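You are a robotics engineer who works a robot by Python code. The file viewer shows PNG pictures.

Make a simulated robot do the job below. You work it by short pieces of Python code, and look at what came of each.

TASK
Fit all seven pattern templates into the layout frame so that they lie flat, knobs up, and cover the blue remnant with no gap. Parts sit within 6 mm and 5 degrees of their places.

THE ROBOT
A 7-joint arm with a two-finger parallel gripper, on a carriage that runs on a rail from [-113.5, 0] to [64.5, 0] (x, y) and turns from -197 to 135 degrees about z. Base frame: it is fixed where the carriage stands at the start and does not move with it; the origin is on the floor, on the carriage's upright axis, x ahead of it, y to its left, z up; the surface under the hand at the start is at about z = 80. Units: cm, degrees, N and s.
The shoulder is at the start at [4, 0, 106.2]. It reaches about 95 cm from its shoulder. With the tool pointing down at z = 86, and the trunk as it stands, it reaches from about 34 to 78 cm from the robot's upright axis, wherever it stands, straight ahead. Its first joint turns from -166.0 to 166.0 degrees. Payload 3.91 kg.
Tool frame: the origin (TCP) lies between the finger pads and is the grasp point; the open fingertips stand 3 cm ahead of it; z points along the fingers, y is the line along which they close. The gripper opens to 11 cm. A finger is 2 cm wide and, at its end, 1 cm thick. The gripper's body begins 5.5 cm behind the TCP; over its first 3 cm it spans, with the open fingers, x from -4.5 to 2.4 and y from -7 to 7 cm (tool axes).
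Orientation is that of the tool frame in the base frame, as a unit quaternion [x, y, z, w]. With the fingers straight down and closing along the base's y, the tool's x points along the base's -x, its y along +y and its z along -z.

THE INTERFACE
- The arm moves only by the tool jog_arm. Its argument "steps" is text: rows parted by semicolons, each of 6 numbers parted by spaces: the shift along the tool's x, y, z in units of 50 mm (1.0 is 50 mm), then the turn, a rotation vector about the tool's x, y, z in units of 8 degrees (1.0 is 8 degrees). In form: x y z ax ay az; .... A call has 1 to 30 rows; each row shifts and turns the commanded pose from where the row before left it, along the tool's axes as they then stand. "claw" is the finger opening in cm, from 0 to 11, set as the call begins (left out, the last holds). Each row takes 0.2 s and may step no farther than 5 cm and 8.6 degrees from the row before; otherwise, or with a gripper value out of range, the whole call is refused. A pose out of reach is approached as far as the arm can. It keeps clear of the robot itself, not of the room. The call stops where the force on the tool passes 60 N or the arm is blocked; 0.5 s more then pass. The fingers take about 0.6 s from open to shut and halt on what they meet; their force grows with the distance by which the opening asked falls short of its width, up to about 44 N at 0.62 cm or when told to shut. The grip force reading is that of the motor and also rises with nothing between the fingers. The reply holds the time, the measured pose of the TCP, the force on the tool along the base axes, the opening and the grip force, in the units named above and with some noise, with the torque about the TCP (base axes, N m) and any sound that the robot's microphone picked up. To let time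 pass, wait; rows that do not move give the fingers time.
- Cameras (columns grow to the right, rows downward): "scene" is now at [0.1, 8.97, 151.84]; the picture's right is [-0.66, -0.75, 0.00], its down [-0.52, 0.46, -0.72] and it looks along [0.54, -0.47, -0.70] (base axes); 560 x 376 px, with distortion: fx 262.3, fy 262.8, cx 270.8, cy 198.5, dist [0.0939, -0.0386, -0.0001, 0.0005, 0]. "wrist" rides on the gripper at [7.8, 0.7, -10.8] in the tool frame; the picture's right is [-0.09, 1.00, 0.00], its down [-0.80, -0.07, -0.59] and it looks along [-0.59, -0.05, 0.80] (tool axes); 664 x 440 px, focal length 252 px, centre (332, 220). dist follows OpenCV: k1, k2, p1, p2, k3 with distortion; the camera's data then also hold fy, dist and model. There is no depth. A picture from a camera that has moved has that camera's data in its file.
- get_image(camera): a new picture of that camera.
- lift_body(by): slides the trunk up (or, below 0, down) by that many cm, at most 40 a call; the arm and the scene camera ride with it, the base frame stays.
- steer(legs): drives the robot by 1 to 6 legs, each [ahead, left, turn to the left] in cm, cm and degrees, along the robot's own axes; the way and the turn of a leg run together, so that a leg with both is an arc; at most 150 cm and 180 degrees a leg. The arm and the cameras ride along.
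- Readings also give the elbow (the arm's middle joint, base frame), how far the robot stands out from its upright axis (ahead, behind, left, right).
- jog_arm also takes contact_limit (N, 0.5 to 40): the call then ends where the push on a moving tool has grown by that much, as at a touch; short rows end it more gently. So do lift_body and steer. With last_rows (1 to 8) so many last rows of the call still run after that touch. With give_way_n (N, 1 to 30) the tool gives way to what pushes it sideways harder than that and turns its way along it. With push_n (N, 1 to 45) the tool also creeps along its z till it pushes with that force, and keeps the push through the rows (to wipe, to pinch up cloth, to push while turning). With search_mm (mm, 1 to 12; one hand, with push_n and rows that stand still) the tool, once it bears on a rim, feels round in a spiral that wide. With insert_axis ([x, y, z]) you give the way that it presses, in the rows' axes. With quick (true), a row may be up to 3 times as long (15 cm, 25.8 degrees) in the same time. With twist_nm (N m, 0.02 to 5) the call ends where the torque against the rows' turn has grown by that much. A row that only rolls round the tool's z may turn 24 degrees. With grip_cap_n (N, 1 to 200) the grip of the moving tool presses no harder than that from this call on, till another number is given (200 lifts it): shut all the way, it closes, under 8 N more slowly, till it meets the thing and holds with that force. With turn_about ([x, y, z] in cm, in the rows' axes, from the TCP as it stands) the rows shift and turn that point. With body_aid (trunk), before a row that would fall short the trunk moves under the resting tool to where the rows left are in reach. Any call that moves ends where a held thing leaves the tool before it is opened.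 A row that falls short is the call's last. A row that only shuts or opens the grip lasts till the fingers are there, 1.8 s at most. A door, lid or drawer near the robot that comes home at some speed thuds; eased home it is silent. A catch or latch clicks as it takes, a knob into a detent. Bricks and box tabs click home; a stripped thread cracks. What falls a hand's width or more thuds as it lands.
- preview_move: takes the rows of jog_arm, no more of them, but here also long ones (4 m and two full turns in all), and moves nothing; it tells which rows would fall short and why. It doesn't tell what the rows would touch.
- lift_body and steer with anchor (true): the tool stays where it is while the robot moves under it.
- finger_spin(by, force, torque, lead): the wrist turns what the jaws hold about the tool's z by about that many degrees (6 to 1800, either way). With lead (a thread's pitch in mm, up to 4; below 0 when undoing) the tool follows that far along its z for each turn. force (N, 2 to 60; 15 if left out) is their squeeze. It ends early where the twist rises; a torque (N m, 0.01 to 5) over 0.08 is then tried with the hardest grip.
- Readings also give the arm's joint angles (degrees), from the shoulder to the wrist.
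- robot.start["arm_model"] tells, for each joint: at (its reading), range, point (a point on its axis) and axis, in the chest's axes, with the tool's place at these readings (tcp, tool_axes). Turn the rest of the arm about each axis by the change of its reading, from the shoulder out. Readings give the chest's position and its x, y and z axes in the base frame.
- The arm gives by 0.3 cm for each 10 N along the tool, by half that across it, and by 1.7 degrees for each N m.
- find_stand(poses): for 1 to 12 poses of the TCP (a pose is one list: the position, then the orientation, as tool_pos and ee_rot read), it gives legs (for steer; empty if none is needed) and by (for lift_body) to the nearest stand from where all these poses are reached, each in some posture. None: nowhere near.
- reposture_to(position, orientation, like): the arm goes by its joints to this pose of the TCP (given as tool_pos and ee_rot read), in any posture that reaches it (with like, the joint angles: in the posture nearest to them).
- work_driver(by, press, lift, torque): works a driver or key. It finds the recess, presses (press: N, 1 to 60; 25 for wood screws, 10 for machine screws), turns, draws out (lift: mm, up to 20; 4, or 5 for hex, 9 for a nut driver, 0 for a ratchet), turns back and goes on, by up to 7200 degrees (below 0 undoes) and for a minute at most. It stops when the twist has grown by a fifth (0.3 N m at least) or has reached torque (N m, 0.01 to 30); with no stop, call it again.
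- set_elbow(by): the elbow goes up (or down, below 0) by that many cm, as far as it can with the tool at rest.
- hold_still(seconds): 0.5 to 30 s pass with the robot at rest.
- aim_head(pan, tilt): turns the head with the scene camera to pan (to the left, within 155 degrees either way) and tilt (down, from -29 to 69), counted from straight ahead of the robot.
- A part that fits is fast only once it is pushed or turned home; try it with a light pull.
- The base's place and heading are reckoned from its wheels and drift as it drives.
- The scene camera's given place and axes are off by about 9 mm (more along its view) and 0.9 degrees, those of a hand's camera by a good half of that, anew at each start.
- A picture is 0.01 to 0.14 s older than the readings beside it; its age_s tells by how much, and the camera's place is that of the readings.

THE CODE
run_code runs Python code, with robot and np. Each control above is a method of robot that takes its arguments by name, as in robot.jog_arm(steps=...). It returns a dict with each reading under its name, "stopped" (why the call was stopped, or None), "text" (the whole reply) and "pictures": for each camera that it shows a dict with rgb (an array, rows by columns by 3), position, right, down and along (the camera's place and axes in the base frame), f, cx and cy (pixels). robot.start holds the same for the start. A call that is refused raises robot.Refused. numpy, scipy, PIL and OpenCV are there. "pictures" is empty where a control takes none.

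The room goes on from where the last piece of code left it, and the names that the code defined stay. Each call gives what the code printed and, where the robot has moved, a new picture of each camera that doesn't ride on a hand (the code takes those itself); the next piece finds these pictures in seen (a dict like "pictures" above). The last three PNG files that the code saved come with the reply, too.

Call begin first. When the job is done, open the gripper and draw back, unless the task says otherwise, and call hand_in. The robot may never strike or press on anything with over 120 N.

Request:
begin()

```text
The code runs in /workdir/runs/start0.
time_s: 0.0
tool_pos: [6.86, -42.48, 113.71]
ee_rot: [0.0, 1.0, 0.0, 0.0]
ft_force: [0.2, -0.2, 0.3]
moment: [-0.01, -0.04, 0.02]
gripper_width: 10.98
finger_force: 0.0
joint angles: [44.8, 7.9, -45.4, 105.1, 6.0, 69.4, -92.0]
elbow: [7.53, -7.32, 143.52]
trunk travel left (down, up): [-50.7, 8.3]
robot x, y, heading: [-0.02, -0.14, 0.1]
stands out: [85.5, 134.5, 23.2, 49.5]
chest position: [0.09, -0.08, 106.29]
chest axes: [[1.0, 0.0, 0.0], [0.0, 1.0, 0.0], [0.0, 0.0, 1.0]]
head pan, tilt: [-41.3, 44.1]
at 0 s; pictures: scene
```

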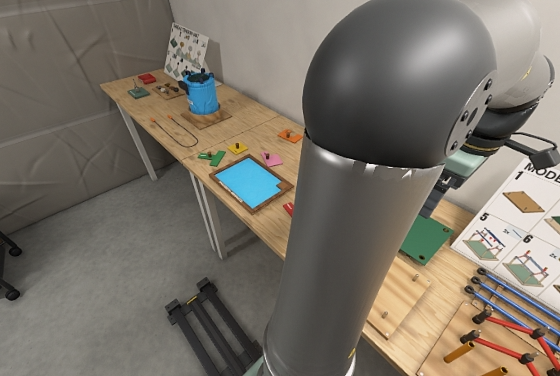

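```python
from PIL import Image
import cv2
print(robot.start.keys())
for k,v in robot.start.items():
    if k not in('pictures',): print(k, v)
for k,p in robot.start['pictures'].items():
    print(k,{a:b for a,b in p.items() if a!='rgb'})
w=robot.get_image(camera='wrist')
print(w.keys())
p=w['pictures']['wrist']
print({a:b for a,b in p.items() if a!='rgb'})
Image.fromarray(p['rgb']).save('w.png')
s=robot.start['pictures']['scene']['rgb']
Image.fromarray(s[110:240,180:330]).resize((1050,910),Image.BICUBIC).save('s.png')
```

```text
dict_keys(['stopped', 'text', 'time_s', 'tool_pos', 'ee_rot', 'ft_force', 'moment', 'gripper_width', 'finger_force', 'joint angles', 'elbow', 'trunk travel left (down, up)', 'robot x, y, heading', 'stands out', 'chest position', 'chest axes', 'head pan, tilt', 'pictures', 'arm_model'])
stopped None
text time_s: 0.0
tool_pos: [6.86, -42.48, 113.71]
ee_rot: [0.0, 1.0, 0.0, 0.0]
ft_force: [0.2, -0.2, 0.3]
moment: [-0.01, -0.04, 0.02]
gripper_width: 10.98
finger_force: 0.0
joint angles: [44.8, 7.9, -45.4, 105.1, 6.0, 69.4, -92.0]
elbow: [7.53, -7.32, 143.52]
trunk travel left (down, up): [-50.7, 8.3]
robot x, y, heading: [-0.02, -0.14, 0.1]
stands out: [85.5, 134.5, 23.2, 49.5]
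chest position: [0.09, -0.08, 106.29]
chest axes: [[1.0, 0.0, 0.0], [0.0, 1.0, 0.0], [0.0, 0.0, 1.0]]
head pan, tilt: [-41.3, 44.1]
time_s 0.0
tool_pos [6.86, -42.48, 113.71]
ee_rot [0.0, 1.0, 0.0, 0.0]
ft_force [0.2, -0.2, 0.3]
moment [-0.01, -0.04, 0.02]
gripper_width 10.98
finger_force 0.0
joint angles [44.8, 7.9, -45.4, 105.1, 6.0, 69.4, -92.0]
elbow [7.53, -7.32, 143.52]
trunk travel left (down, up) [-50.7, 8.3]
robot x, y, heading [-0.02, -0.14, 0.1]
stands out [85.5, 134.5, 23.2, 49.5]
chest position [0.09, -0.08, 106.29]
chest axes [[1.0, 0.0, 0.0], [0.0, 1.0, 0.0], [0.0, 0.0, 1.0]]
head pan, tilt [-41.3, 44.1]
arm_model {'at': [44.8, 7.92, -45.36, 105.12, 6.01, 69.4, -92.0], 'range': [[-164.0, 164.0], [-84.0, 118.0], [-147.0, 147.0], [2.0, 147.0], [-164.0, 164.0], [-115.0, 115.0], [-172.0, 172.0]], 'point': [[4.0, 0.0, -16.0], [4.0, 0.0, 0.0], [5.11, -1.11, 11.29], [7.69, -7.45, 37.27], [7.66, -19.56, 36.74], [6.86, -42.46, 28.12], [6.86, -42.46, 21.12]], 'axis': [[0.0, 0.0, -1.0], [0.7046, 0.7096, 0.0], [0.0977, -0.097, 0.9905], [0.9952, 0.0021, -0.098], [-0.0327, -0.9355, -0.3518], [0.9994, -0.0349, 0.0], [0.0, 0.0, -1.0]], 'slides': [False, False, False, False, False, False, False], 'tcp': [6.86, -42.46, 7.62], 'tool_axes': [[-1.0, 0.0, 0.0], [0.0, 1.0, 0.0], [0.0, 0.0, -1.0]]}
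scene {'position': array([1.0000e-01, 8.9700e+00, 1.5184e+02]), 'right': array([-0.6605, -0.7509,  0.    ]), 'down': array([-0.5222,  0.4594, -0.7185]), 'along': array([ 0.5395, -0.4746, -0.6955]), 'f': 262.3, 'cx': 270.8, 'cy': 198.5, 'fy': 262.8, 'dist': array([ 0.0939, -0.0386, -0.0001,  0.0005,  0.    ]), 'model': 'radial', 'age_s': 0.039}
wrist {'position': array([ -0.98, -41.84, 124.64]), 'right': array([ 0.0882,  0.9961, -0.001 ]), 'down': array([ 0.8013, -0.0703,  0.5941]), 'along': array([ 0.5918, -0.0531, -0.8044]), 'f': 252.2, 'cx': 332.0, 'cy': 220.0, 'age_s': 0.045}
dict_keys(['stopped', 'text', 'taken', 'pictures'])
{'position': array([ -0.98, -41.84, 124.64]), 'right': array([ 0.0882,  0.9961, -0.001 ]), 'down': array([ 0.8013, -0.0703,  0.5941]), 'along': array([ 0.5918, -0.0531, -0.8044]), 'f': 252.2, 'cx': 332.0, 'cy': 220.0, 'age_s': 0.045}
at 0 s; pictures: w.png, s.png
```

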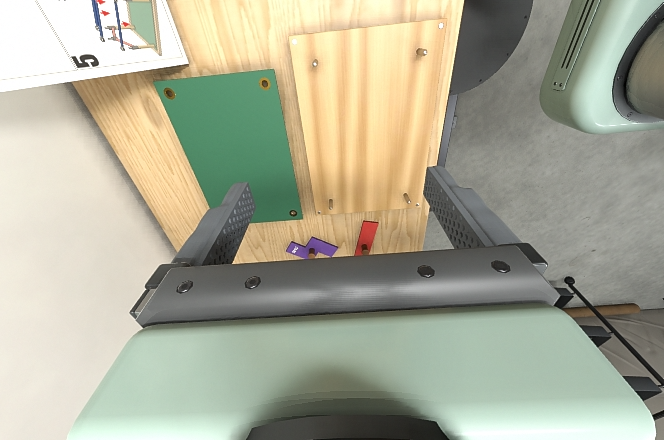

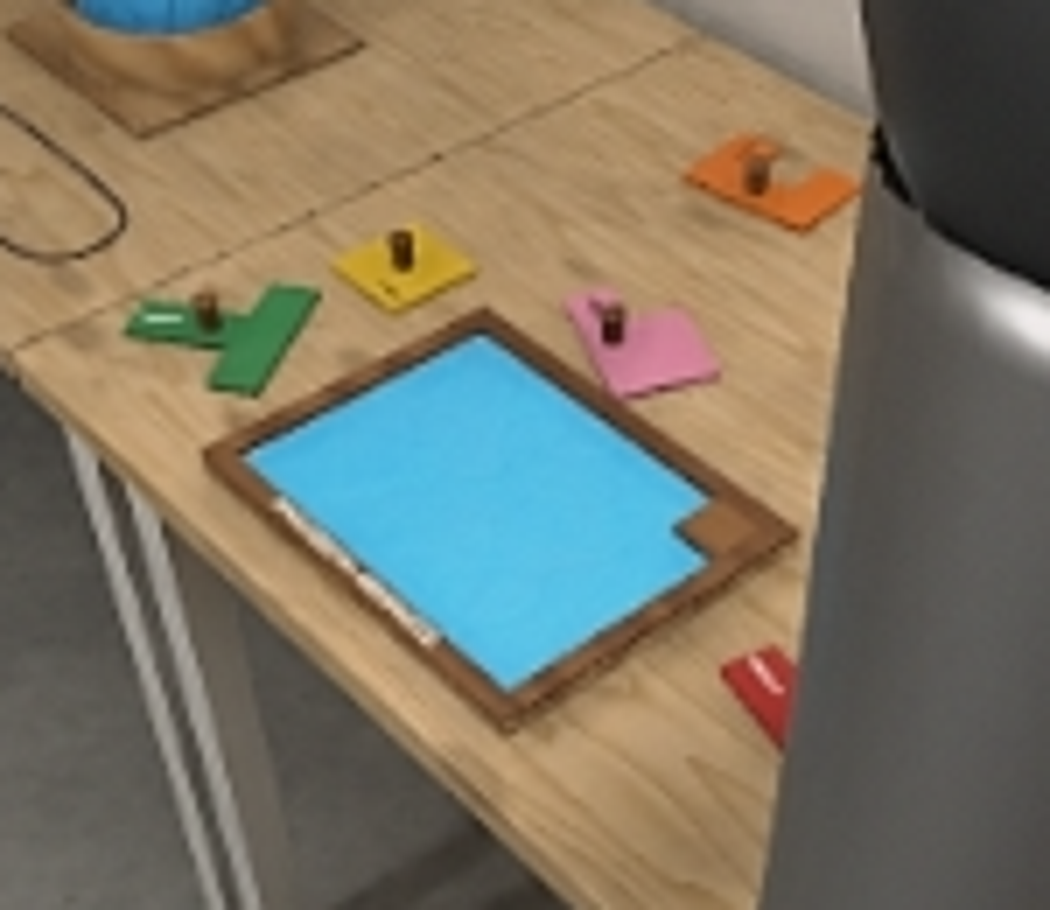

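```python
from scipy.spatial.transform import Rotation as Rot
def rays(p,uv):
    uv=np.atleast_2d(np.array(uv,float))
    if 'dist' in p and p.get('dist') is not None:
        K=np.array([[p['f'],0,p['cx']],[0,p.get('fy',p['f']),p['cy']],[0,0,1]])
        n=cv2.undistortPoints(uv.reshape(-1,1,2),K,np.array(p['dist'],float)).reshape(-1,2)
    else:
        n=(uv-[p['cx'],p['cy']])/p['f']
    return n[:,:1]*p['right']+n[:,1:]*p['down']+p['along']
def onz(p,uv,z):
    d=rays(p,uv); t=(z-p['position'][2])/d[:,2]
    return p['position']+d*t[:,None]
def proj(p,P):
    P=np.atleast_2d(P)-p['position']
    c=np.stack([P@p['right'],P@p['down'],P@p['along']],1)
    n=c[:,:2]/c[:,2:]
    if 'dist' in p and p.get('dist') is not None:
        k=p['dist']; r2=(n**2).sum(1,keepdims=True)
        x=n[:,:1];y=n[:,1:]
        n=n*(1+k[0]*r2+k[1]*r2**2+k[4]*r2**3)+np.hstack([2*k[2]*x*y+k[3]*(r2+2*x*x),k[2]*(r2+2*y*y)+2*k[3]*x*y])
    return n*[p['f'],p.get('fy',p['f'])]+[p['cx'],p['cy']]
S=robot.start['pictures']['scene']
pts={'f1':(205,455),'f2':(485,310),'f3':(797,535),'f4':(510,728),'green':(208,325),'yellow':(402,265),'pink':(612,340),'orange':(757,190),'red':(750,670),'edge1':(15,360),'edge2':(580,900)}
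for k,(u,v) in pts.items():
    print(k,onz(S,[180+u/7,110+v/7],80.5).round(1))
print(onz(p,[[367,250],[312,252],[428,220],[455,50],[180,250],[75,85]],80.5).round(1))
```

```text
f1 [[ 83.7 -29.5  80.5]]
f2 [[ 84.6 -51.9  80.5]]
f3 [[ 54.5 -51.5  80.5]]
f4 [[ 53.7 -29.3  80.5]]
green [[ 95.3 -36.9  80.5]]
yellow [[ 92.6 -50.8  80.5]]
pink [[ 76.4 -56.   80.5]]
orange [[ 83.4 -76.1  80.5]]
red [[ 48.4 -41.8  80.5]]
edge1 [[ 99.9 -25.5  80.5]]
edge2 [[ 42.6 -24.9  80.5]]
[[ 41.1 -37.2  80.5]
 [ 40.6 -50.4  80.5]
 [ 33.3 -24.   80.5]
 [  2.5 -24.3  80.5]
 [ 37.2 -81.7  80.5]
 [  1.9 -82.4  80.5]]
at 0 s; pictures: none, as the robot has not moved
```

```python
r=robot.steer(legs=[[42,0,0]])
print(r['text'])
def wrist(name=None,scale=1):
    p=robot.get_image(camera='wrist')['pictures']['wrist']
    if name:
        im=Image.fromarray(p['rgb'])
        if scale!=1: im=im.resize((int(664*scale),int(440*scale)),Image.BICUBIC)
        im.save(name)
    return p
p=wrist('w.png',2)
```

```text
time_s: 2.4
tool_pos: [49.07, -42.33, 113.81]
ee_rot: [-0.001, 1.0, 0.0, -0.001]
ft_force: [-0.5, 0.6, 0.4]
moment: [0.02, 0.05, -0.02]
gripper_width: 10.98
finger_force: 0.1
joint angles: [44.8, 7.9, -45.4, 105.1, 6.0, 69.4, -92.0]
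elbow: [49.46, -7.23, 143.36]
trunk travel left (down, up): [-50.7, 8.3]
robot x, y, heading: [42.11, 0.02, 0.5]
stands out: [43.4, 176.6, 23.2, 49.5]
chest position: [42.31, 0.01, 106.11]
chest axes: [[1.0, 0.0016, -0.0006], [-0.0016, 1.0, 0.0], [0.0006, 0.0, 1.0]]
head pan, tilt: [-41.3, 44.1]
at 2 s; pictures: scene, w.png
```

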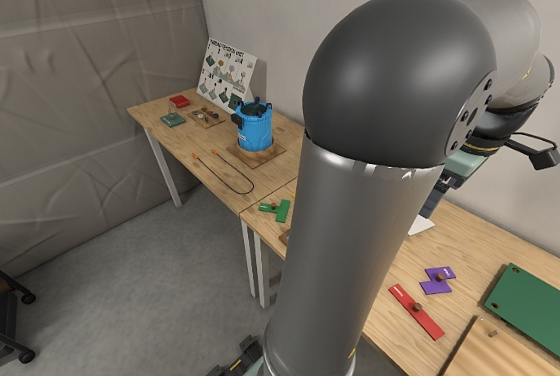

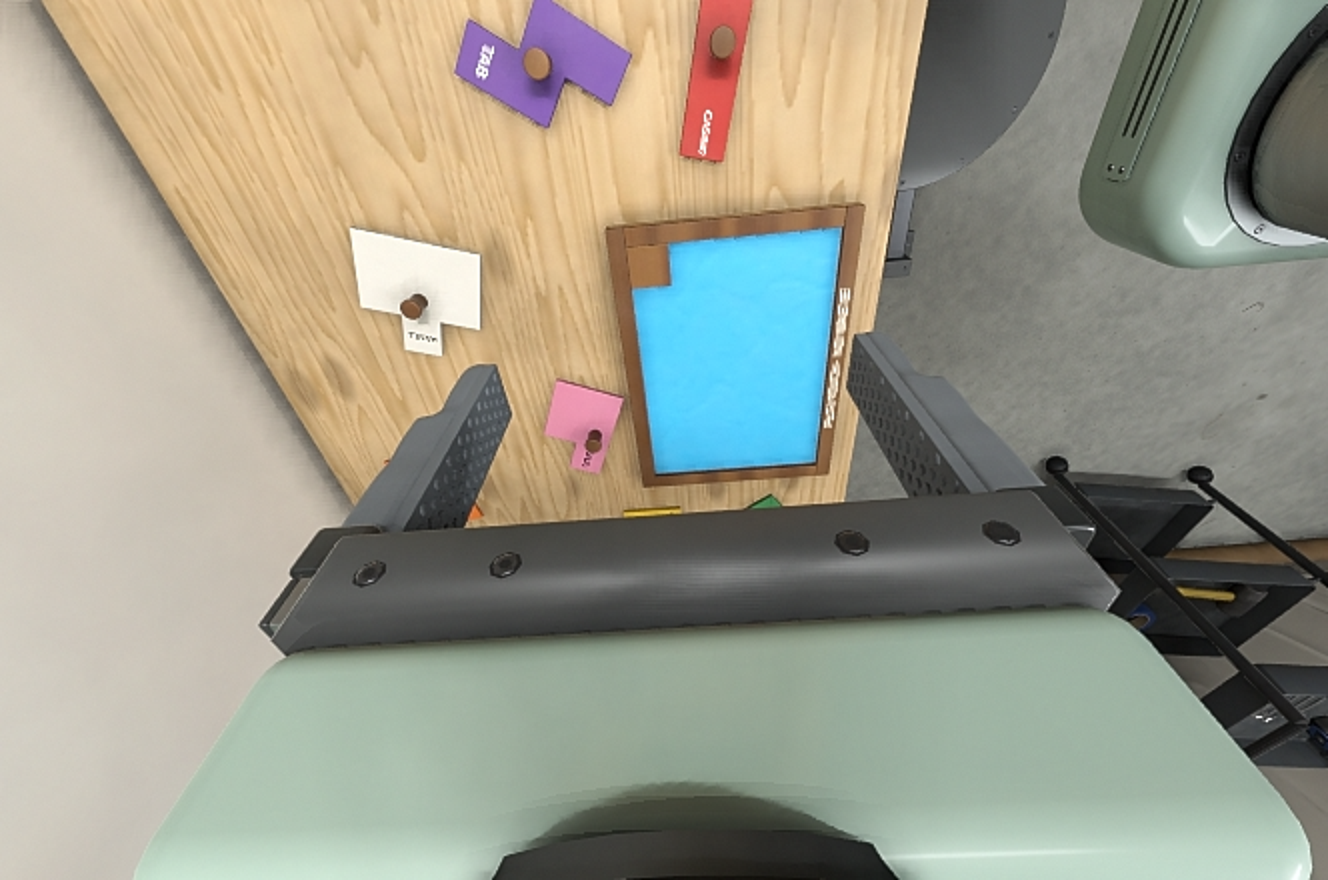

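```python
import pickle,time
state={'r':r}
def pose(r=None):
    r=r or state['r']
    return np.array(r['tool_pos'],float),Rot.from_quat(r['ee_rot'])
def Rdown(yaw=0,tilt=0):
    # yaw about base z; tilt about tool y
    return Rot.from_euler('z',yaw,degrees=True)*Rot.from_quat([0,1,0,0])*Rot.from_euler('y',tilt,degrees=True)
def mkrows(p0,R0,p1,R1,step=3.0,astep=7.0,nmin=1):
    p1=np.array(p1,float)
    rv=(R0.inv()*R1).as_rotvec()
    n=int(max(nmin,np.ceil(np.linalg.norm(p1-p0)/step),np.ceil(np.degrees(np.linalg.norm(rv))/astep)))
    rows=[]
    for i in range(n):
        Ri=R0*Rot.from_rotvec(rv*i/n)
        d=Ri.inv().apply((p1-p0)/n)/5
        a=np.degrees(rv)/n/8
        rows.append(np.r_[d,a])
    return rows
def fmt(rows): return '; '.join(' '.join('%.5f'%x for x in r) for r in rows)
def jog(rows,**kw):
    r=robot.jog_arm(steps=fmt(rows),**kw); state['r']=r
    return r
def brief(r=None):
    r=r or state['r']
    p,R=pose(r)
    e=(R*Rot.from_quat([0,1,0,0]).inv()).as_euler('xyz',degrees=True)
    print('t',r['time_s'],'pos',p,'rpy',e.round(2),'F',r['ft_force'],'w',r['gripper_width'],r['finger_force'],'q',r['joint angles'],'stop',r['stopped'])
def goto(p1,R1,step=3.0,astep=7.0,**kw):
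    p0,R0=pose()
    rows=mkrows(p0,R0,p1,R1,step,astep)
    for i in range(0,len(rows),30):
        r=jog(rows[i:i+30],**kw)
        if r['stopped']: print('STOPPED',r['text']); break
    return r
def preview(p1,R1):
    p0,R0=pose()
    rows=mkrows(p0,R0,p1,R1,5,8)
    if len(rows)>30: rows=mkrows(p0,R0,p1,R1,15,20)
    return robot.preview_move(steps=fmt(rows))['text']
print(preview([70,-45,113],Rdown(0,0)))
print(preview([62,-50,113],Rdown(0,20)))
print(Rdown(0,20).as_matrix().round(2))
for P in ([83,-76,83],[95,-37,83],[56,-32,83],[41,-37,83],[81,-32,83]):
    print(P,robot.find_stand(poses=[P+[0,1,0,0]])['text'])
```

```text
every row is in reach
every row is in reach
[[-0.94  0.   -0.34]
 [ 0.    1.    0.  ]
 [ 0.34  0.   -0.94]]
[83, -76, 83] legs: None
by: None
[95, -37, 83] legs: [[7.68, -0.05, 0.0]]
by: 0.0
[56, -32, 83] legs: []
by: 0.0
[41, -37, 83] legs: []
by: 0.0
[81, -32, 83] legs: []
by: 0.0
at 2 s; pictures: scene
```

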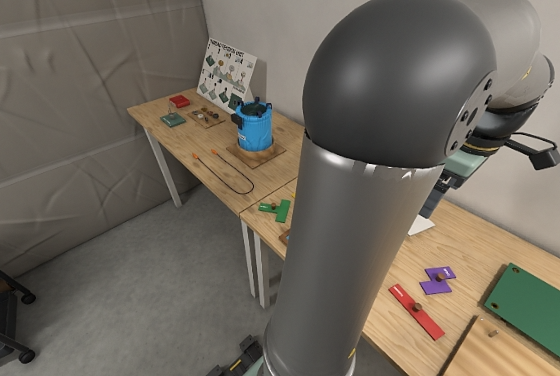

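```python
views=[]
def snap(tag=None):
    p=wrist(); pp,RR=pose()
    p=dict(p); p['tp']=pp; p['tq']=RR.as_quat(); p['tag']=tag
    views.append(p); return p
def still(n=2):
    return jog([np.zeros(6)]*n)
def ortho(p,z,x0,x1,y0,y1,res=10):
    # image: columns = +x , rows = -y (view from above)
    xs=np.arange(x0,x1,1/res); ys=np.arange(y1,y0,-1/res)
    X,Y=np.meshgrid(xs,ys)
    P=np.stack([X.ravel(),Y.ravel(),np.full(X.size,z)],1)
    uv=proj(p,P).reshape(X.shape+(2,)).astype(np.float32)
    return cv2.remap(p['rgb'],uv[...,0],uv[...,1],cv2.INTER_CUBIC)
goto([70,-48,113],Rdown(0,20)); still(); brief()
p=snap('ov1'); Image.fromarray(p['rgb']).resize((1328,880),Image.BICUBIC).save('a.png')
goto([84,-50,110],Rdown(0,15)); still(); brief()
p=snap('ov2'); Image.fromarray(p['rgb']).resize((1328,880),Image.BICUBIC).save('b.png')
```

```text
t 4.9 pos [ 69.88 -48.1  112.85] rpy [-0.26 19.81 -0.16] F [-0.7, 0.3, -0.6] w 10.98 0.0 q [33.3, 32.5, -37.9, 76.7, 0.9, 84.3, -67.8] stop None
t 7.4 pos [ 84.07 -49.92 110.14] rpy [ 0.38 15.17  0.28] F [-0.4, -0.7, 0.1] w 10.98 0.2 q [36.4, 49.0, -30.9, 49.4, 10.0, 94.4, -59.6] stop None
at 7 s; pictures: scene, a.png, b.png
```

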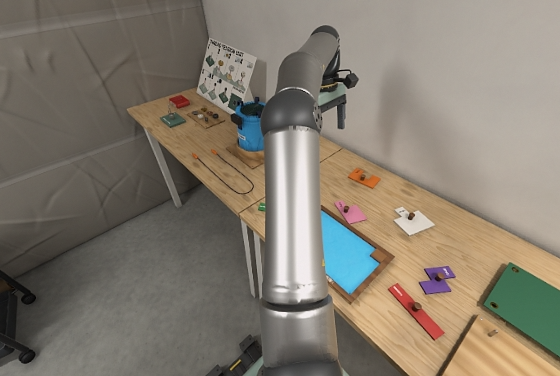

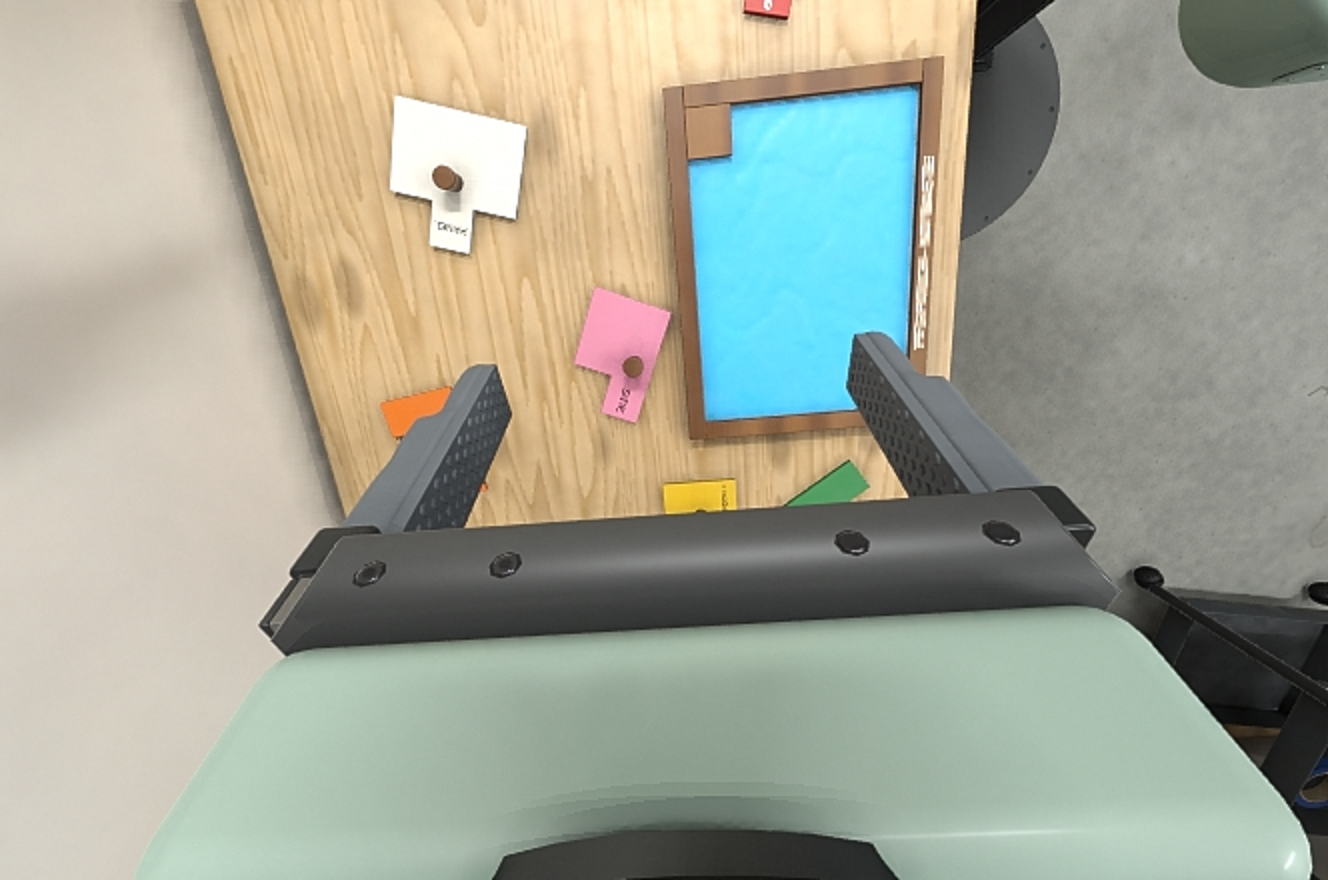

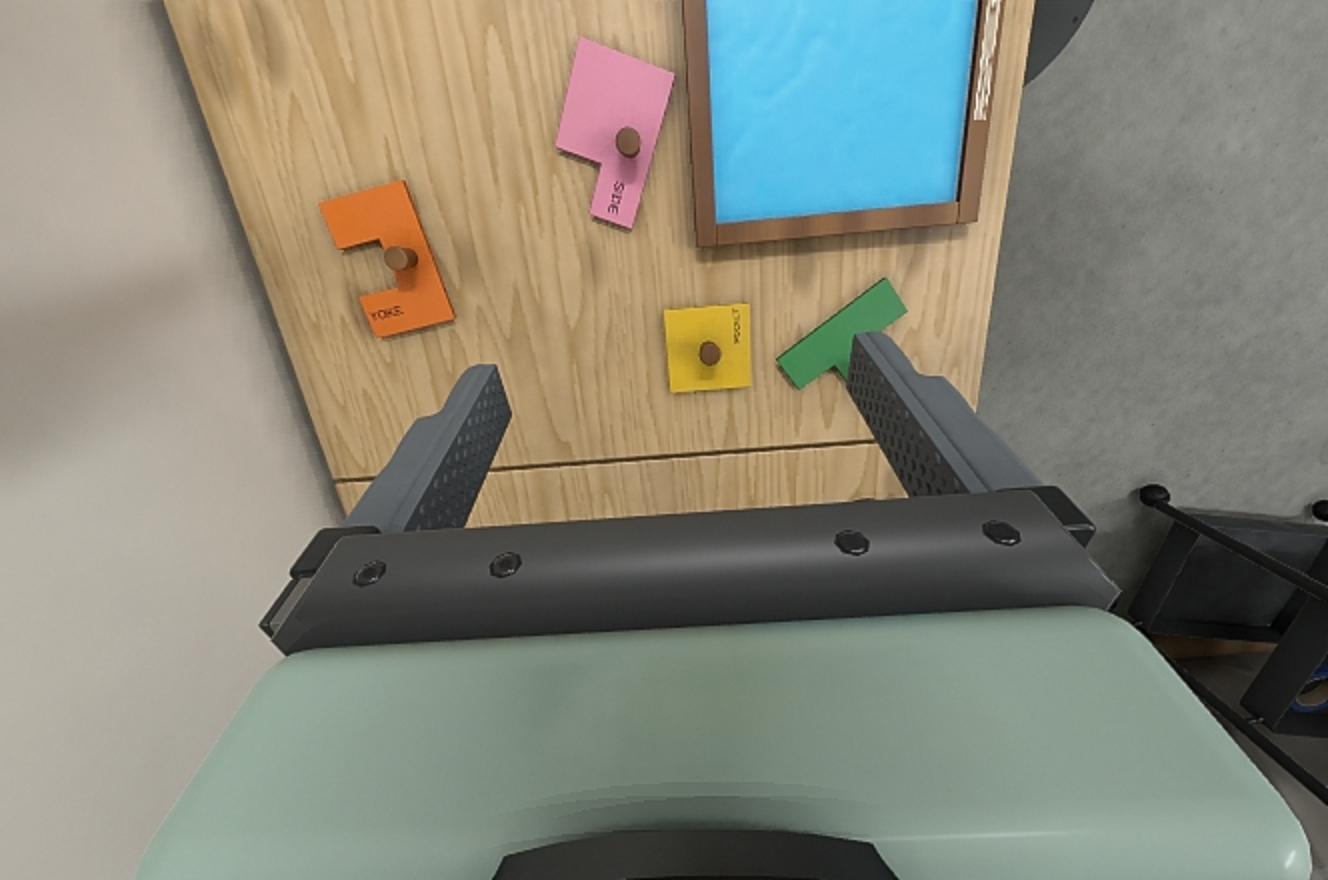

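```python
from PIL import ImageDraw
def grid(im,x0,x1,y0,y1,res,stepc=5):
    im=Image.fromarray(im); d=ImageDraw.Draw(im)
    for x in np.arange(np.ceil(x0/stepc)*stepc,x1,stepc):
        d.line([((x-x0)*res,0),((x-x0)*res,8)],fill=(255,0,0)); d.text(((x-x0)*res+2,8),'%g'%x,fill=(255,0,0))
    for y in np.arange(np.ceil(y0/stepc)*stepc,y1,stepc):
        d.line([(0,(y1-y)*res),(8,(y1-y)*res)],fill=(255,0,0)); d.text((10,(y1-y)*res-5),'%g'%y,fill=(255,0,0))
    return im
B=(30,105,-85,-20)
grid(ortho(views[0],80.5,*B,14),*B,14).save('a.png')
grid(ortho(views[1],80.5,*B,14),*B,14).save('b.png')
grid(ortho(seen['scene'],80.5,*B,14),*B,14).save('c.png')
```

```text
at 7 s; pictures: a.png, b.png, c.png
```

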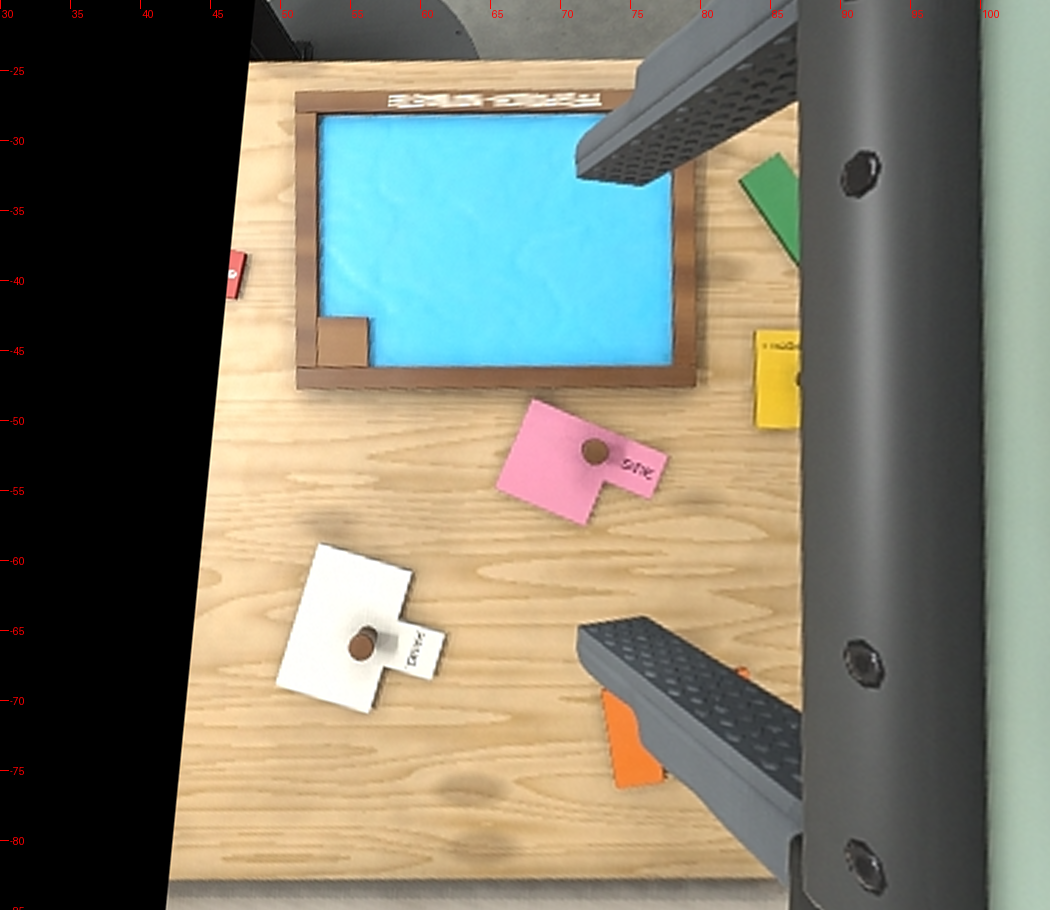

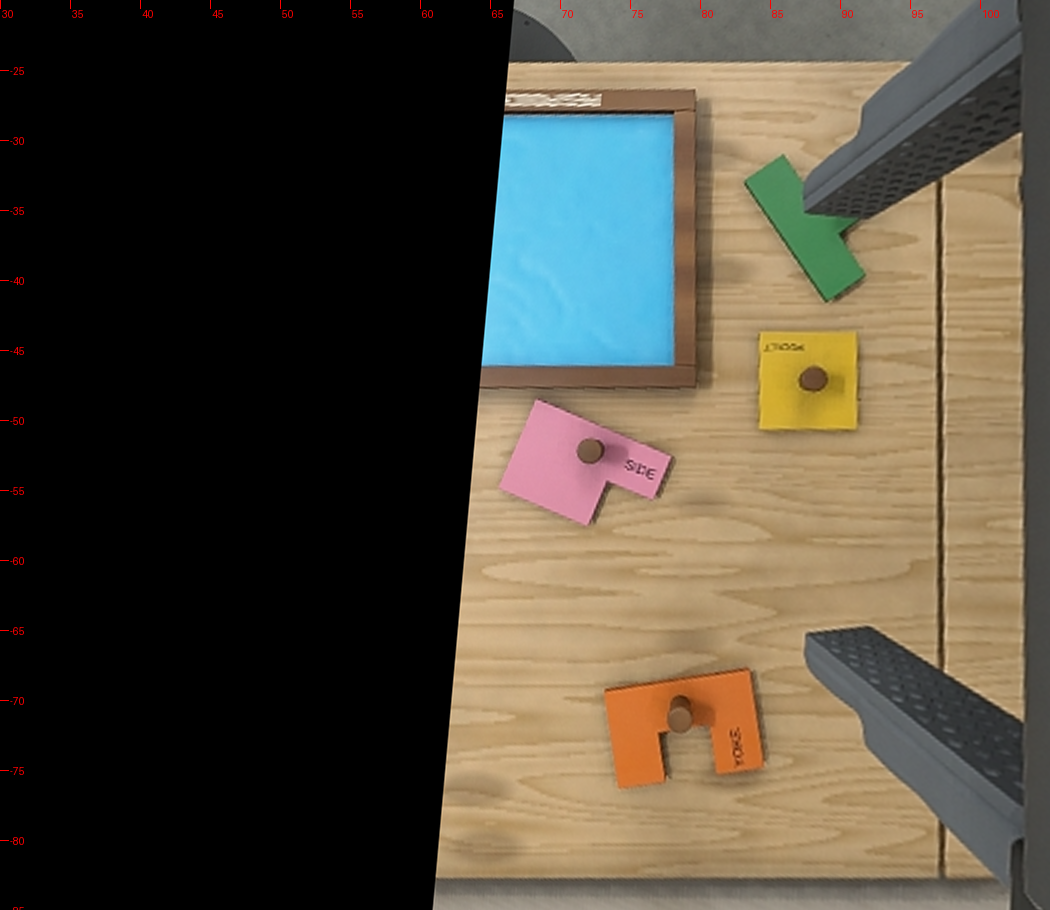

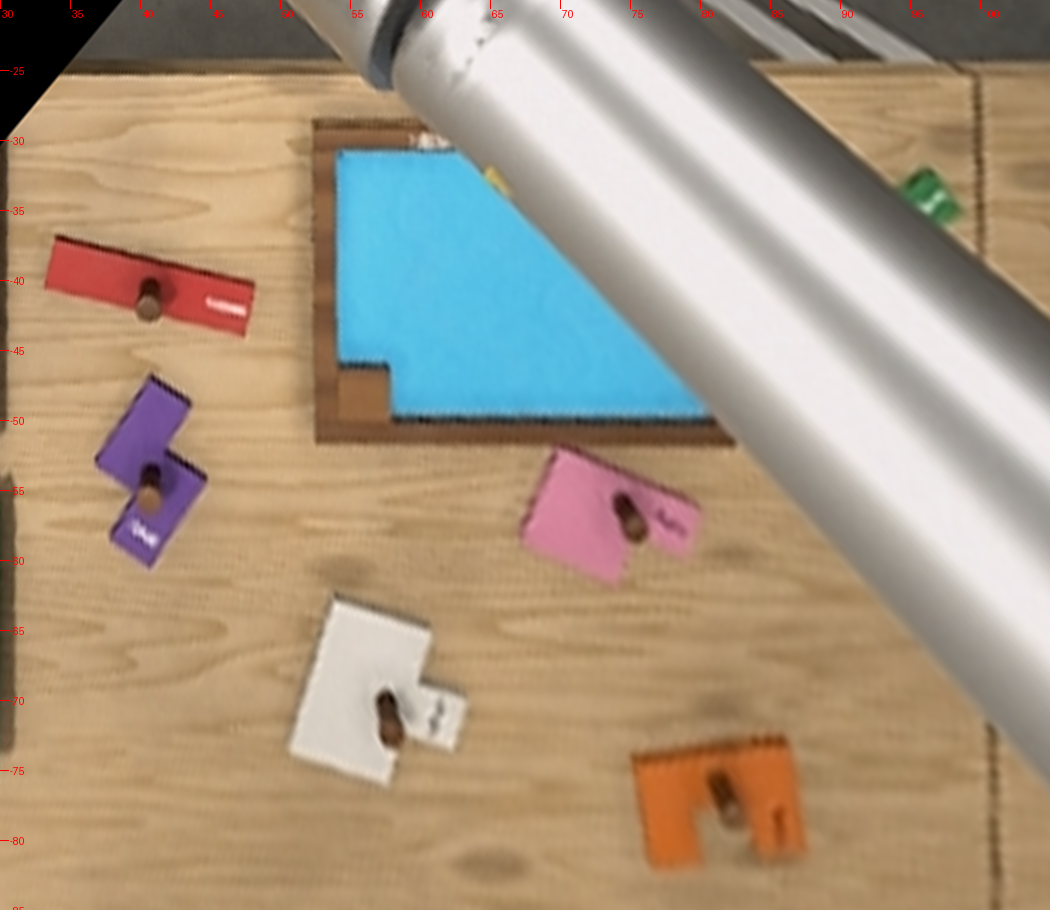

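```python
shapes={'red':[(0,0),(1,0),(2,0),(3,0)],
'purple':[(0,2),(0,1),(1,1),(1,0)],
'pink':[(0,0),(1,0),(0,1),(1,1),(2,1)],
'white':[(0,0),(0,1),(0,2),(1,0),(1,1),(1,2),(2,1)],
'orange':[(0,0),(0,1),(1,1),(2,1),(2,0)],
'yellow':[(0,0),(0,1),(1,0),(1,1)],
'green':[(0,0),(0,1),(0,2),(1,1),(2,1)]}
def rotc(c,k):
    for _ in range(k): c=[(-y,x) for x,y in c]
    mx=min(x for x,y in c); my=min(y for x,y in c)
    return tuple(sorted((x-mx,y-my) for x,y in c))
free0={(i,j) for i in range(7) for j in range(5)}-{(0,0)}
sols=[]
def solve(free,left,cur):
    if not left: sols.append(dict(cur)); return
    c0=min(free)
    for n in left:
        seen_=set()
        for k in range(4):
            s=rotc(shapes[n],k)
            if s in seen_: continue
            seen_.add(s)
            dx,dy=c0[0]-s[0][0],c0[1]-s[0][1]
            cs={(x+dx,y+dy) for x,y in s}
            if cs<=free:
                cur[n]=(k,cs); solve(free-cs,[m for m in left if m!=n],cur); del cur[n]
solve(free0,list(shapes),{})
print(len(sols))
L={'red':'R','purple':'S','pink':'P','white':'W','orange':'U','yellow':'O','green':'T'}
for s in sols:
    for j in range(4,-1,-1):
        print(' '.join(next((L[n] for n in s if (i,j) in s[n][1]),'#') for i in range(7)))
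    print({n:s[n][0]*90 for n in s}); print()
```

```text
1
W W W U U P P
W W W U P P P
S W T U U O O
S S T T T O O
# S T R R R R
{'purple': 0, 'white': 270, 'green': 0, 'red': 0, 'orange': 90, 'pink': 180, 'yellow': 0}
at 7 s; pictures: none, as the robot has not moved
```

```python
from scipy.optimize import least_squares
AM=robot.start['arm_model']
q0=np.array(AM['at']); PT=np.array(AM['point']); AX=np.array(AM['axis']); AX/=np.linalg.norm(AX,axis=1,keepdims=True)
RNG=np.array(AM['range'])
def fk(q):
    R=np.eye(3); t=np.zeros(3)
    for i in range(7):
        Ri=Rot.from_rotvec(AX[i]*np.radians(q[i]-q0[i])).as_matrix()
        t=t+R@(PT[i]-Ri@PT[i]); R=R@Ri
    return R@np.array(AM['tcp'])+t, R@np.array(AM['tool_axes']).T
r=state['r']
print(fk(r['joint angles'])[0]+r['chest position'],r['tool_pos'])
def ik(P,R,chest,qi):
    Rm=R.as_matrix()
    def f(q):
        p,Rq=fk(q)
        return np.r_[p+chest-P,Rot.from_matrix(Rq@Rm.T).as_rotvec()*30,(q-qi)*0.002]
    s=least_squares(f,np.clip(qi,RNG[:,0]+1,RNG[:,1]-1),bounds=(RNG[:,0],RNG[:,1]))
    return s.x,np.linalg.norm(s.fun[:6])
T={'orange':(78.5,-70),'white':(56,-65),'red':(39.5,-37),'purple':(39.5,-51),'green':(91,-34.5),'fW':(58,-35),'fU':(65.3,-33.5),'fP':(72.5,-33.5)}
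for cx in (56,62):
  for cz in (106,):
    print(cx,cz)
    for k,(x,y) in T.items():
        for z in (85,93):
            q,e=ik(np.array([x,y,z]),Rdown(),np.array([cx,0,cz]),np.array([45,20,-45,100,6,69,-92.]))
            print('  ',k,z,q.round(0),round(e,2))
rs=[still(1) for i in range(6)]
for r in rs: print(r['tool_pos'],r['ee_rot'],r['ft_force'],r['chest position'])
for i in range(4):
    p=wrist(); print(p['position'],p['along'])
```

```text
[ 84.00076122 -49.97837984 110.11047737] [84.07, -49.92, 110.14]
56 106
   orange 85 [ 67.  74. -26.  38.  26.  72. -84.] 0.0
   orange 93 [ 67.  69. -27.  35.  26.  79. -83.] 0.0
   white 85 [  79.   60.  -26.   69.   27.   57. -109.] 0.0
   white 93 [  78.   54.  -29.   68.   26.   65. -108.] 0.0
   red 85 [ 100.   34.  -23.  122.   27.   28. -143.] 0.0
   red 93 [  87.   26.  -37.  121.   24.   40. -141.] 0.0
   purple 85 [  94.   47.  -26.   96.   27.   43. -133.] 0.0
   purple 93 [  89.   40.  -32.   95.   26.   52. -131.] 0.0
   green 85 [ 27.  38. -26. 115.  30.  34. -74.] 0.0
   green 93 [ 22.  30. -32. 113.  23.  43. -68.] 0.0
   fW 85 [  74.   28.  -21.  135.   28.   21. -120.] 0.0
   fW 93 [  57.   17.  -40.  134.   20.   34. -112.] 0.0
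   fU 85 [  62.   27.  -21.  137.   29.   20. -109.] 0.0
   fU 93 [ 45.  16. -39. 136.  18.  33. -99.] 0.0
   fP 85 [ 49.  29. -23. 134.  30.  22. -98.] 0.0
   fP 93 [ 36.  18. -37. 133.  19.  34. -88.] 0.0
62 106
   orange 85 [ 70.  70. -26.  46.  26.  68. -90.] 0.0
   orange 93 [ 70.  65. -28.  44.  26.  76. -89.] 0.0
   white 85 [  85.   60.  -26.   67.   27.   58. -114.] 0.0
   white 93 [  84.   55.  -29.   66.   26.   66. -113.] 0.0
   red 85 [ 106.   37.  -24.  116.   27.   32. -149.] 0.0
   red 93 [  96.   30.  -36.  115.   25.   43. -148.] 0.0
   purple 85 [ 100.   50.  -26.   91.   27.   46. -137.] 0.0
   purple 93 [  96.   43.  -32.   89.   26.   55. -136.] 0.0
   green 85 [ 32.  35. -26. 122.  30.  30. -81.] 0.0
   green 93 [ 26.  25. -33. 121.  22.  40. -74.] 0.0
   fW 85 [  84.   28.  -21.  134.   27.   21. -128.] 0.0
   fW 93 [  67.   19.  -40.  133.   21.   35. -123.] 0.0
   fU 85 [  73.   26.  -20.  138.   28.   19. -118.] 0.0
   fU 93 [  54.   15.  -40.  137.   19.   33. -109.] 0.0
   fP 85 [  60.   27.  -21.  137.   29.   20. -107.] 0.0
   fP 93 [ 44.  16. -39. 136.  18.  33. -97.] 0.0
[84.07, -49.92, 110.14] [-0.002, 0.991, 0.003, -0.132] [0.2, 1.0, -0.9] [42.06, 0.08, 106.27]
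[84.07, -49.92, 110.14] [-0.002, 0.991, 0.003, -0.132] [-0.4, 0.5, 0.8] [42.06, 0.08, 106.27]
[84.07, -49.92, 110.14] [-0.002, 0.991, 0.003, -0.132] [0.4, 0.3, 0.4] [42.06, 0.08, 106.27]
[84.07, -49.92, 110.14] [-0.002, 0.991, 0.003, -0.132] [-0.1, 0.5, -0.4] [42.06, 0.08, 106.27]
[84.07, -49.92, 110.14] [-0.002, 0.991, 0.003, -0.132] [-0.8, -0.3, 0.7] [42.06, 0.08, 106.27]
[84.07, -49.92, 110.14] [-0.002, 0.991, 0.003, -0.132] [0.2, 0.3, 0.0] [42.06, 0.08, 106.27]
[ 79.34 -49.41 122.57] [ 0.3599 -0.0456 -0.9319]
[ 79.34 -49.41 122.57] [ 0.3599 -0.0456 -0.9319]
[ 79.34 -49.41 122.57] [ 0.3599 -0.0456 -0.9319]
[ 79.34 -49.41 122.57] [ 0.3599 -0.0456 -0.9319]
at 9 s; pictures: scene
```

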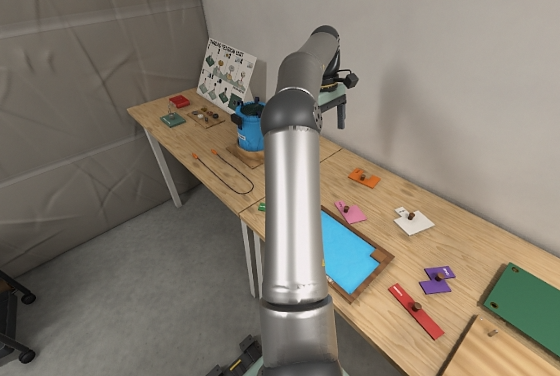

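```python
goto([60,-48,108],Rdown(0,0)); 
r=robot.steer(legs=[[16,0,0]]); state['r']=r; print(r['text'])
for k,(x,y) in T.items():
    for yaw in (0,90):
        print(k,yaw,preview([x,y,84.5],Rdown(yaw)))
```

```text
time_s: 13.2
tool_pos: [76.0, -48.1, 107.89]
ee_rot: [0.001, 1.0, 0.001, 0.0]
ft_force: [-0.1, 0.8, -0.1]
moment: [0.0, -0.03, 0.03]
gripper_width: 10.98
finger_force: 0.1
joint angles: [46.7, 22.1, -34.8, 96.9, 13.7, 65.3, -85.1]
elbow: [72.35, -14.07, 140.1]
trunk travel left (down, up): [-50.6, 8.4]
robot x, y, heading: [57.89, -0.11, -0.1]
stands out: [27.6, 192.5, 23.2, 55.1]
chest position: [57.99, -0.05, 106.16]
chest axes: [[1.0, 0.0016, -0.0001], [-0.0016, 1.0, 0.0], [0.0001, 0.0, 1.0]]
head pan, tilt: [-41.3, 44.1]
orange 0 every row is in reach
orange 90 every row is in reach
white 0 every row is in reach
white 90 every row is in reach
red 0 every row is in reach
red 90 would fall short: row 11, 12 (row 11: the arm would meet the robot's body; short by 2.0 cm and 4.0 degrees; another posture of the arm reaches the last pose; with body_aid the robot looks for a place from which the rows are in reach)
purple 0 every row is in reach
purple 90 would fall short: row 12 (row 12: the arm would meet the robot's body; short by 2.4 cm and 5.0 degrees; another posture of the arm reaches the last pose; with body_aid the robot looks for a place from which the rows are in reach)
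green 0 every row is in reach
green 90 every row is in reach
fW 0 every row is in reach
fW 90 every row is in reach
fU 0 every row is in reach
fU 90 every row is in reach
fP 0 every row is in reach
fP 90 every row is in reach
at 13 s; pictures: scene
```

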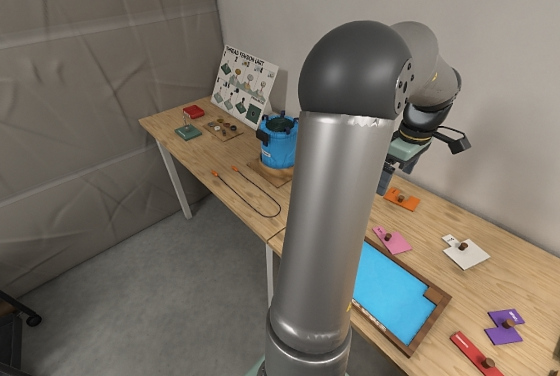

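```python
cmd={'p':np.array([76.0,-48.05,107.95]),'R':Rdown(0,0)}
def go(p1,R1,step=3.0,astep=7.0,settle=2,**kw):
    # dead-reckoned commanded pose
    p1=np.array(p1,float)
    rows=mkrows(cmd['p'],cmd['R'],p1,R1,step,astep)+[np.zeros(6)]*settle
    for i in range(0,len(rows),30):
        r=jog(rows[i:i+30],**kw)
        if r['stopped'] or 'short' in r['text']:
            print('STOPPED',r['text']); cmd['p'],cmd['R']=pose(r); return r
    cmd['p'],cmd['R']=p1,R1
    return r
def err():
    p,R=pose()
    print('  dp',(p-cmd['p']).round(2),'dr',np.degrees((R*cmd['R'].inv()).as_rotvec()).round(2),'q',state['r']['joint angles'],'F',state['r']['ft_force'])
def snap(tag=None):
    p=dict(wrist()); pp,RR=pose()
    p['tp']=pp; p['tq']=RR.as_quat(); p['tag']=tag; p['cp']=cmd['p'].copy(); p['cq']=cmd['R'].as_quat(); p['q']=np.array(state['r']['joint angles'])
    views.append(p); return p
def sheet(ps,name,cols=2):
    ims=[p['rgb'] if isinstance(p,dict) else p for p in ps]
    while len(ims)%cols: ims.append(np.zeros_like(ims[0]))
    Image.fromarray(np.vstack([np.hstack(ims[i:i+cols]) for i in range(0,len(ims),cols)])).save(name)
views_old=views; views=[]
plan=[([62,-42,104],0,0),([68,-45,102],0,20),([60,-40,96],-20,0),([63,-40,102],-45,0),([68,-40,102],-90,15),([72,-42,102],-135,0),([72,-42,102],-180,0),([64,-45,104],-180,20)]
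for P,yw,tl in plan:
    go(P,Rdown(yw,tl),settle=3); err(); snap('cal')
sheet(views[:4],'a.png'); sheet(views[4:8],'b.png')
```

```text
dp [-0.19  0.13  0.06] dr [ 0.11  0.   -0.11] q [55.5, 13.0, -39.2, 115.9, 10.1, 54.3, -99.7] F [0.1, -0.9, -0.3]
  dp [-0.21  0.09 -0.03] dr [-0.13  0.15 -0.09] q [41.3, 24.0, -40.5, 109.1, -5.4, 56.0, -76.3] F [-0.3, -0.5, 1.0]
  dp [-0.15 -0.03  0.07] dr [ 0.13  0.09 -0.15] q [60.5, 19.2, -37.2, 124.1, 17.1, 41.7, -88.9] F [0.0, 0.1, 0.0]
  dp [-0.18  0.13  0.14] dr [-0.12  0.3  -0.18] q [48.6, 13.0, -44.8, 120.8, 11.6, 50.4, -54.9] F [0.9, -0.3, -0.3]
  dp [-0.17  0.05  0.2 ] dr [-0.29 -0.06 -0.17] q [41.2, 24.9, -51.2, 110.9, 20.0, 69.7, -11.7] F [0.2, 0.0, -0.3]
  dp [-0.24 -0.08  0.02] dr [0.06 0.15 0.03] q [24.4, 25.9, -64.3, 115.0, 27.9, 56.7, 32.6] F [0.1, -0.1, 0.7]
  dp [-0.15  0.08  0.01] dr [-0.    0.23 -0.23] q [18.9, 32.9, -74.3, 115.0, 36.5, 60.7, 70.0] F [-0.3, 0.7, 0.1]
  dp [-0.25  0.08  0.18] dr [ 0.02 -0.04 -0.11] q [46.7, 28.4, -63.5, 110.4, 47.3, 71.6, 49.6] F [0.6, 0.6, -0.2]
at 28 s; pictures: scene, a.png, b.png
```

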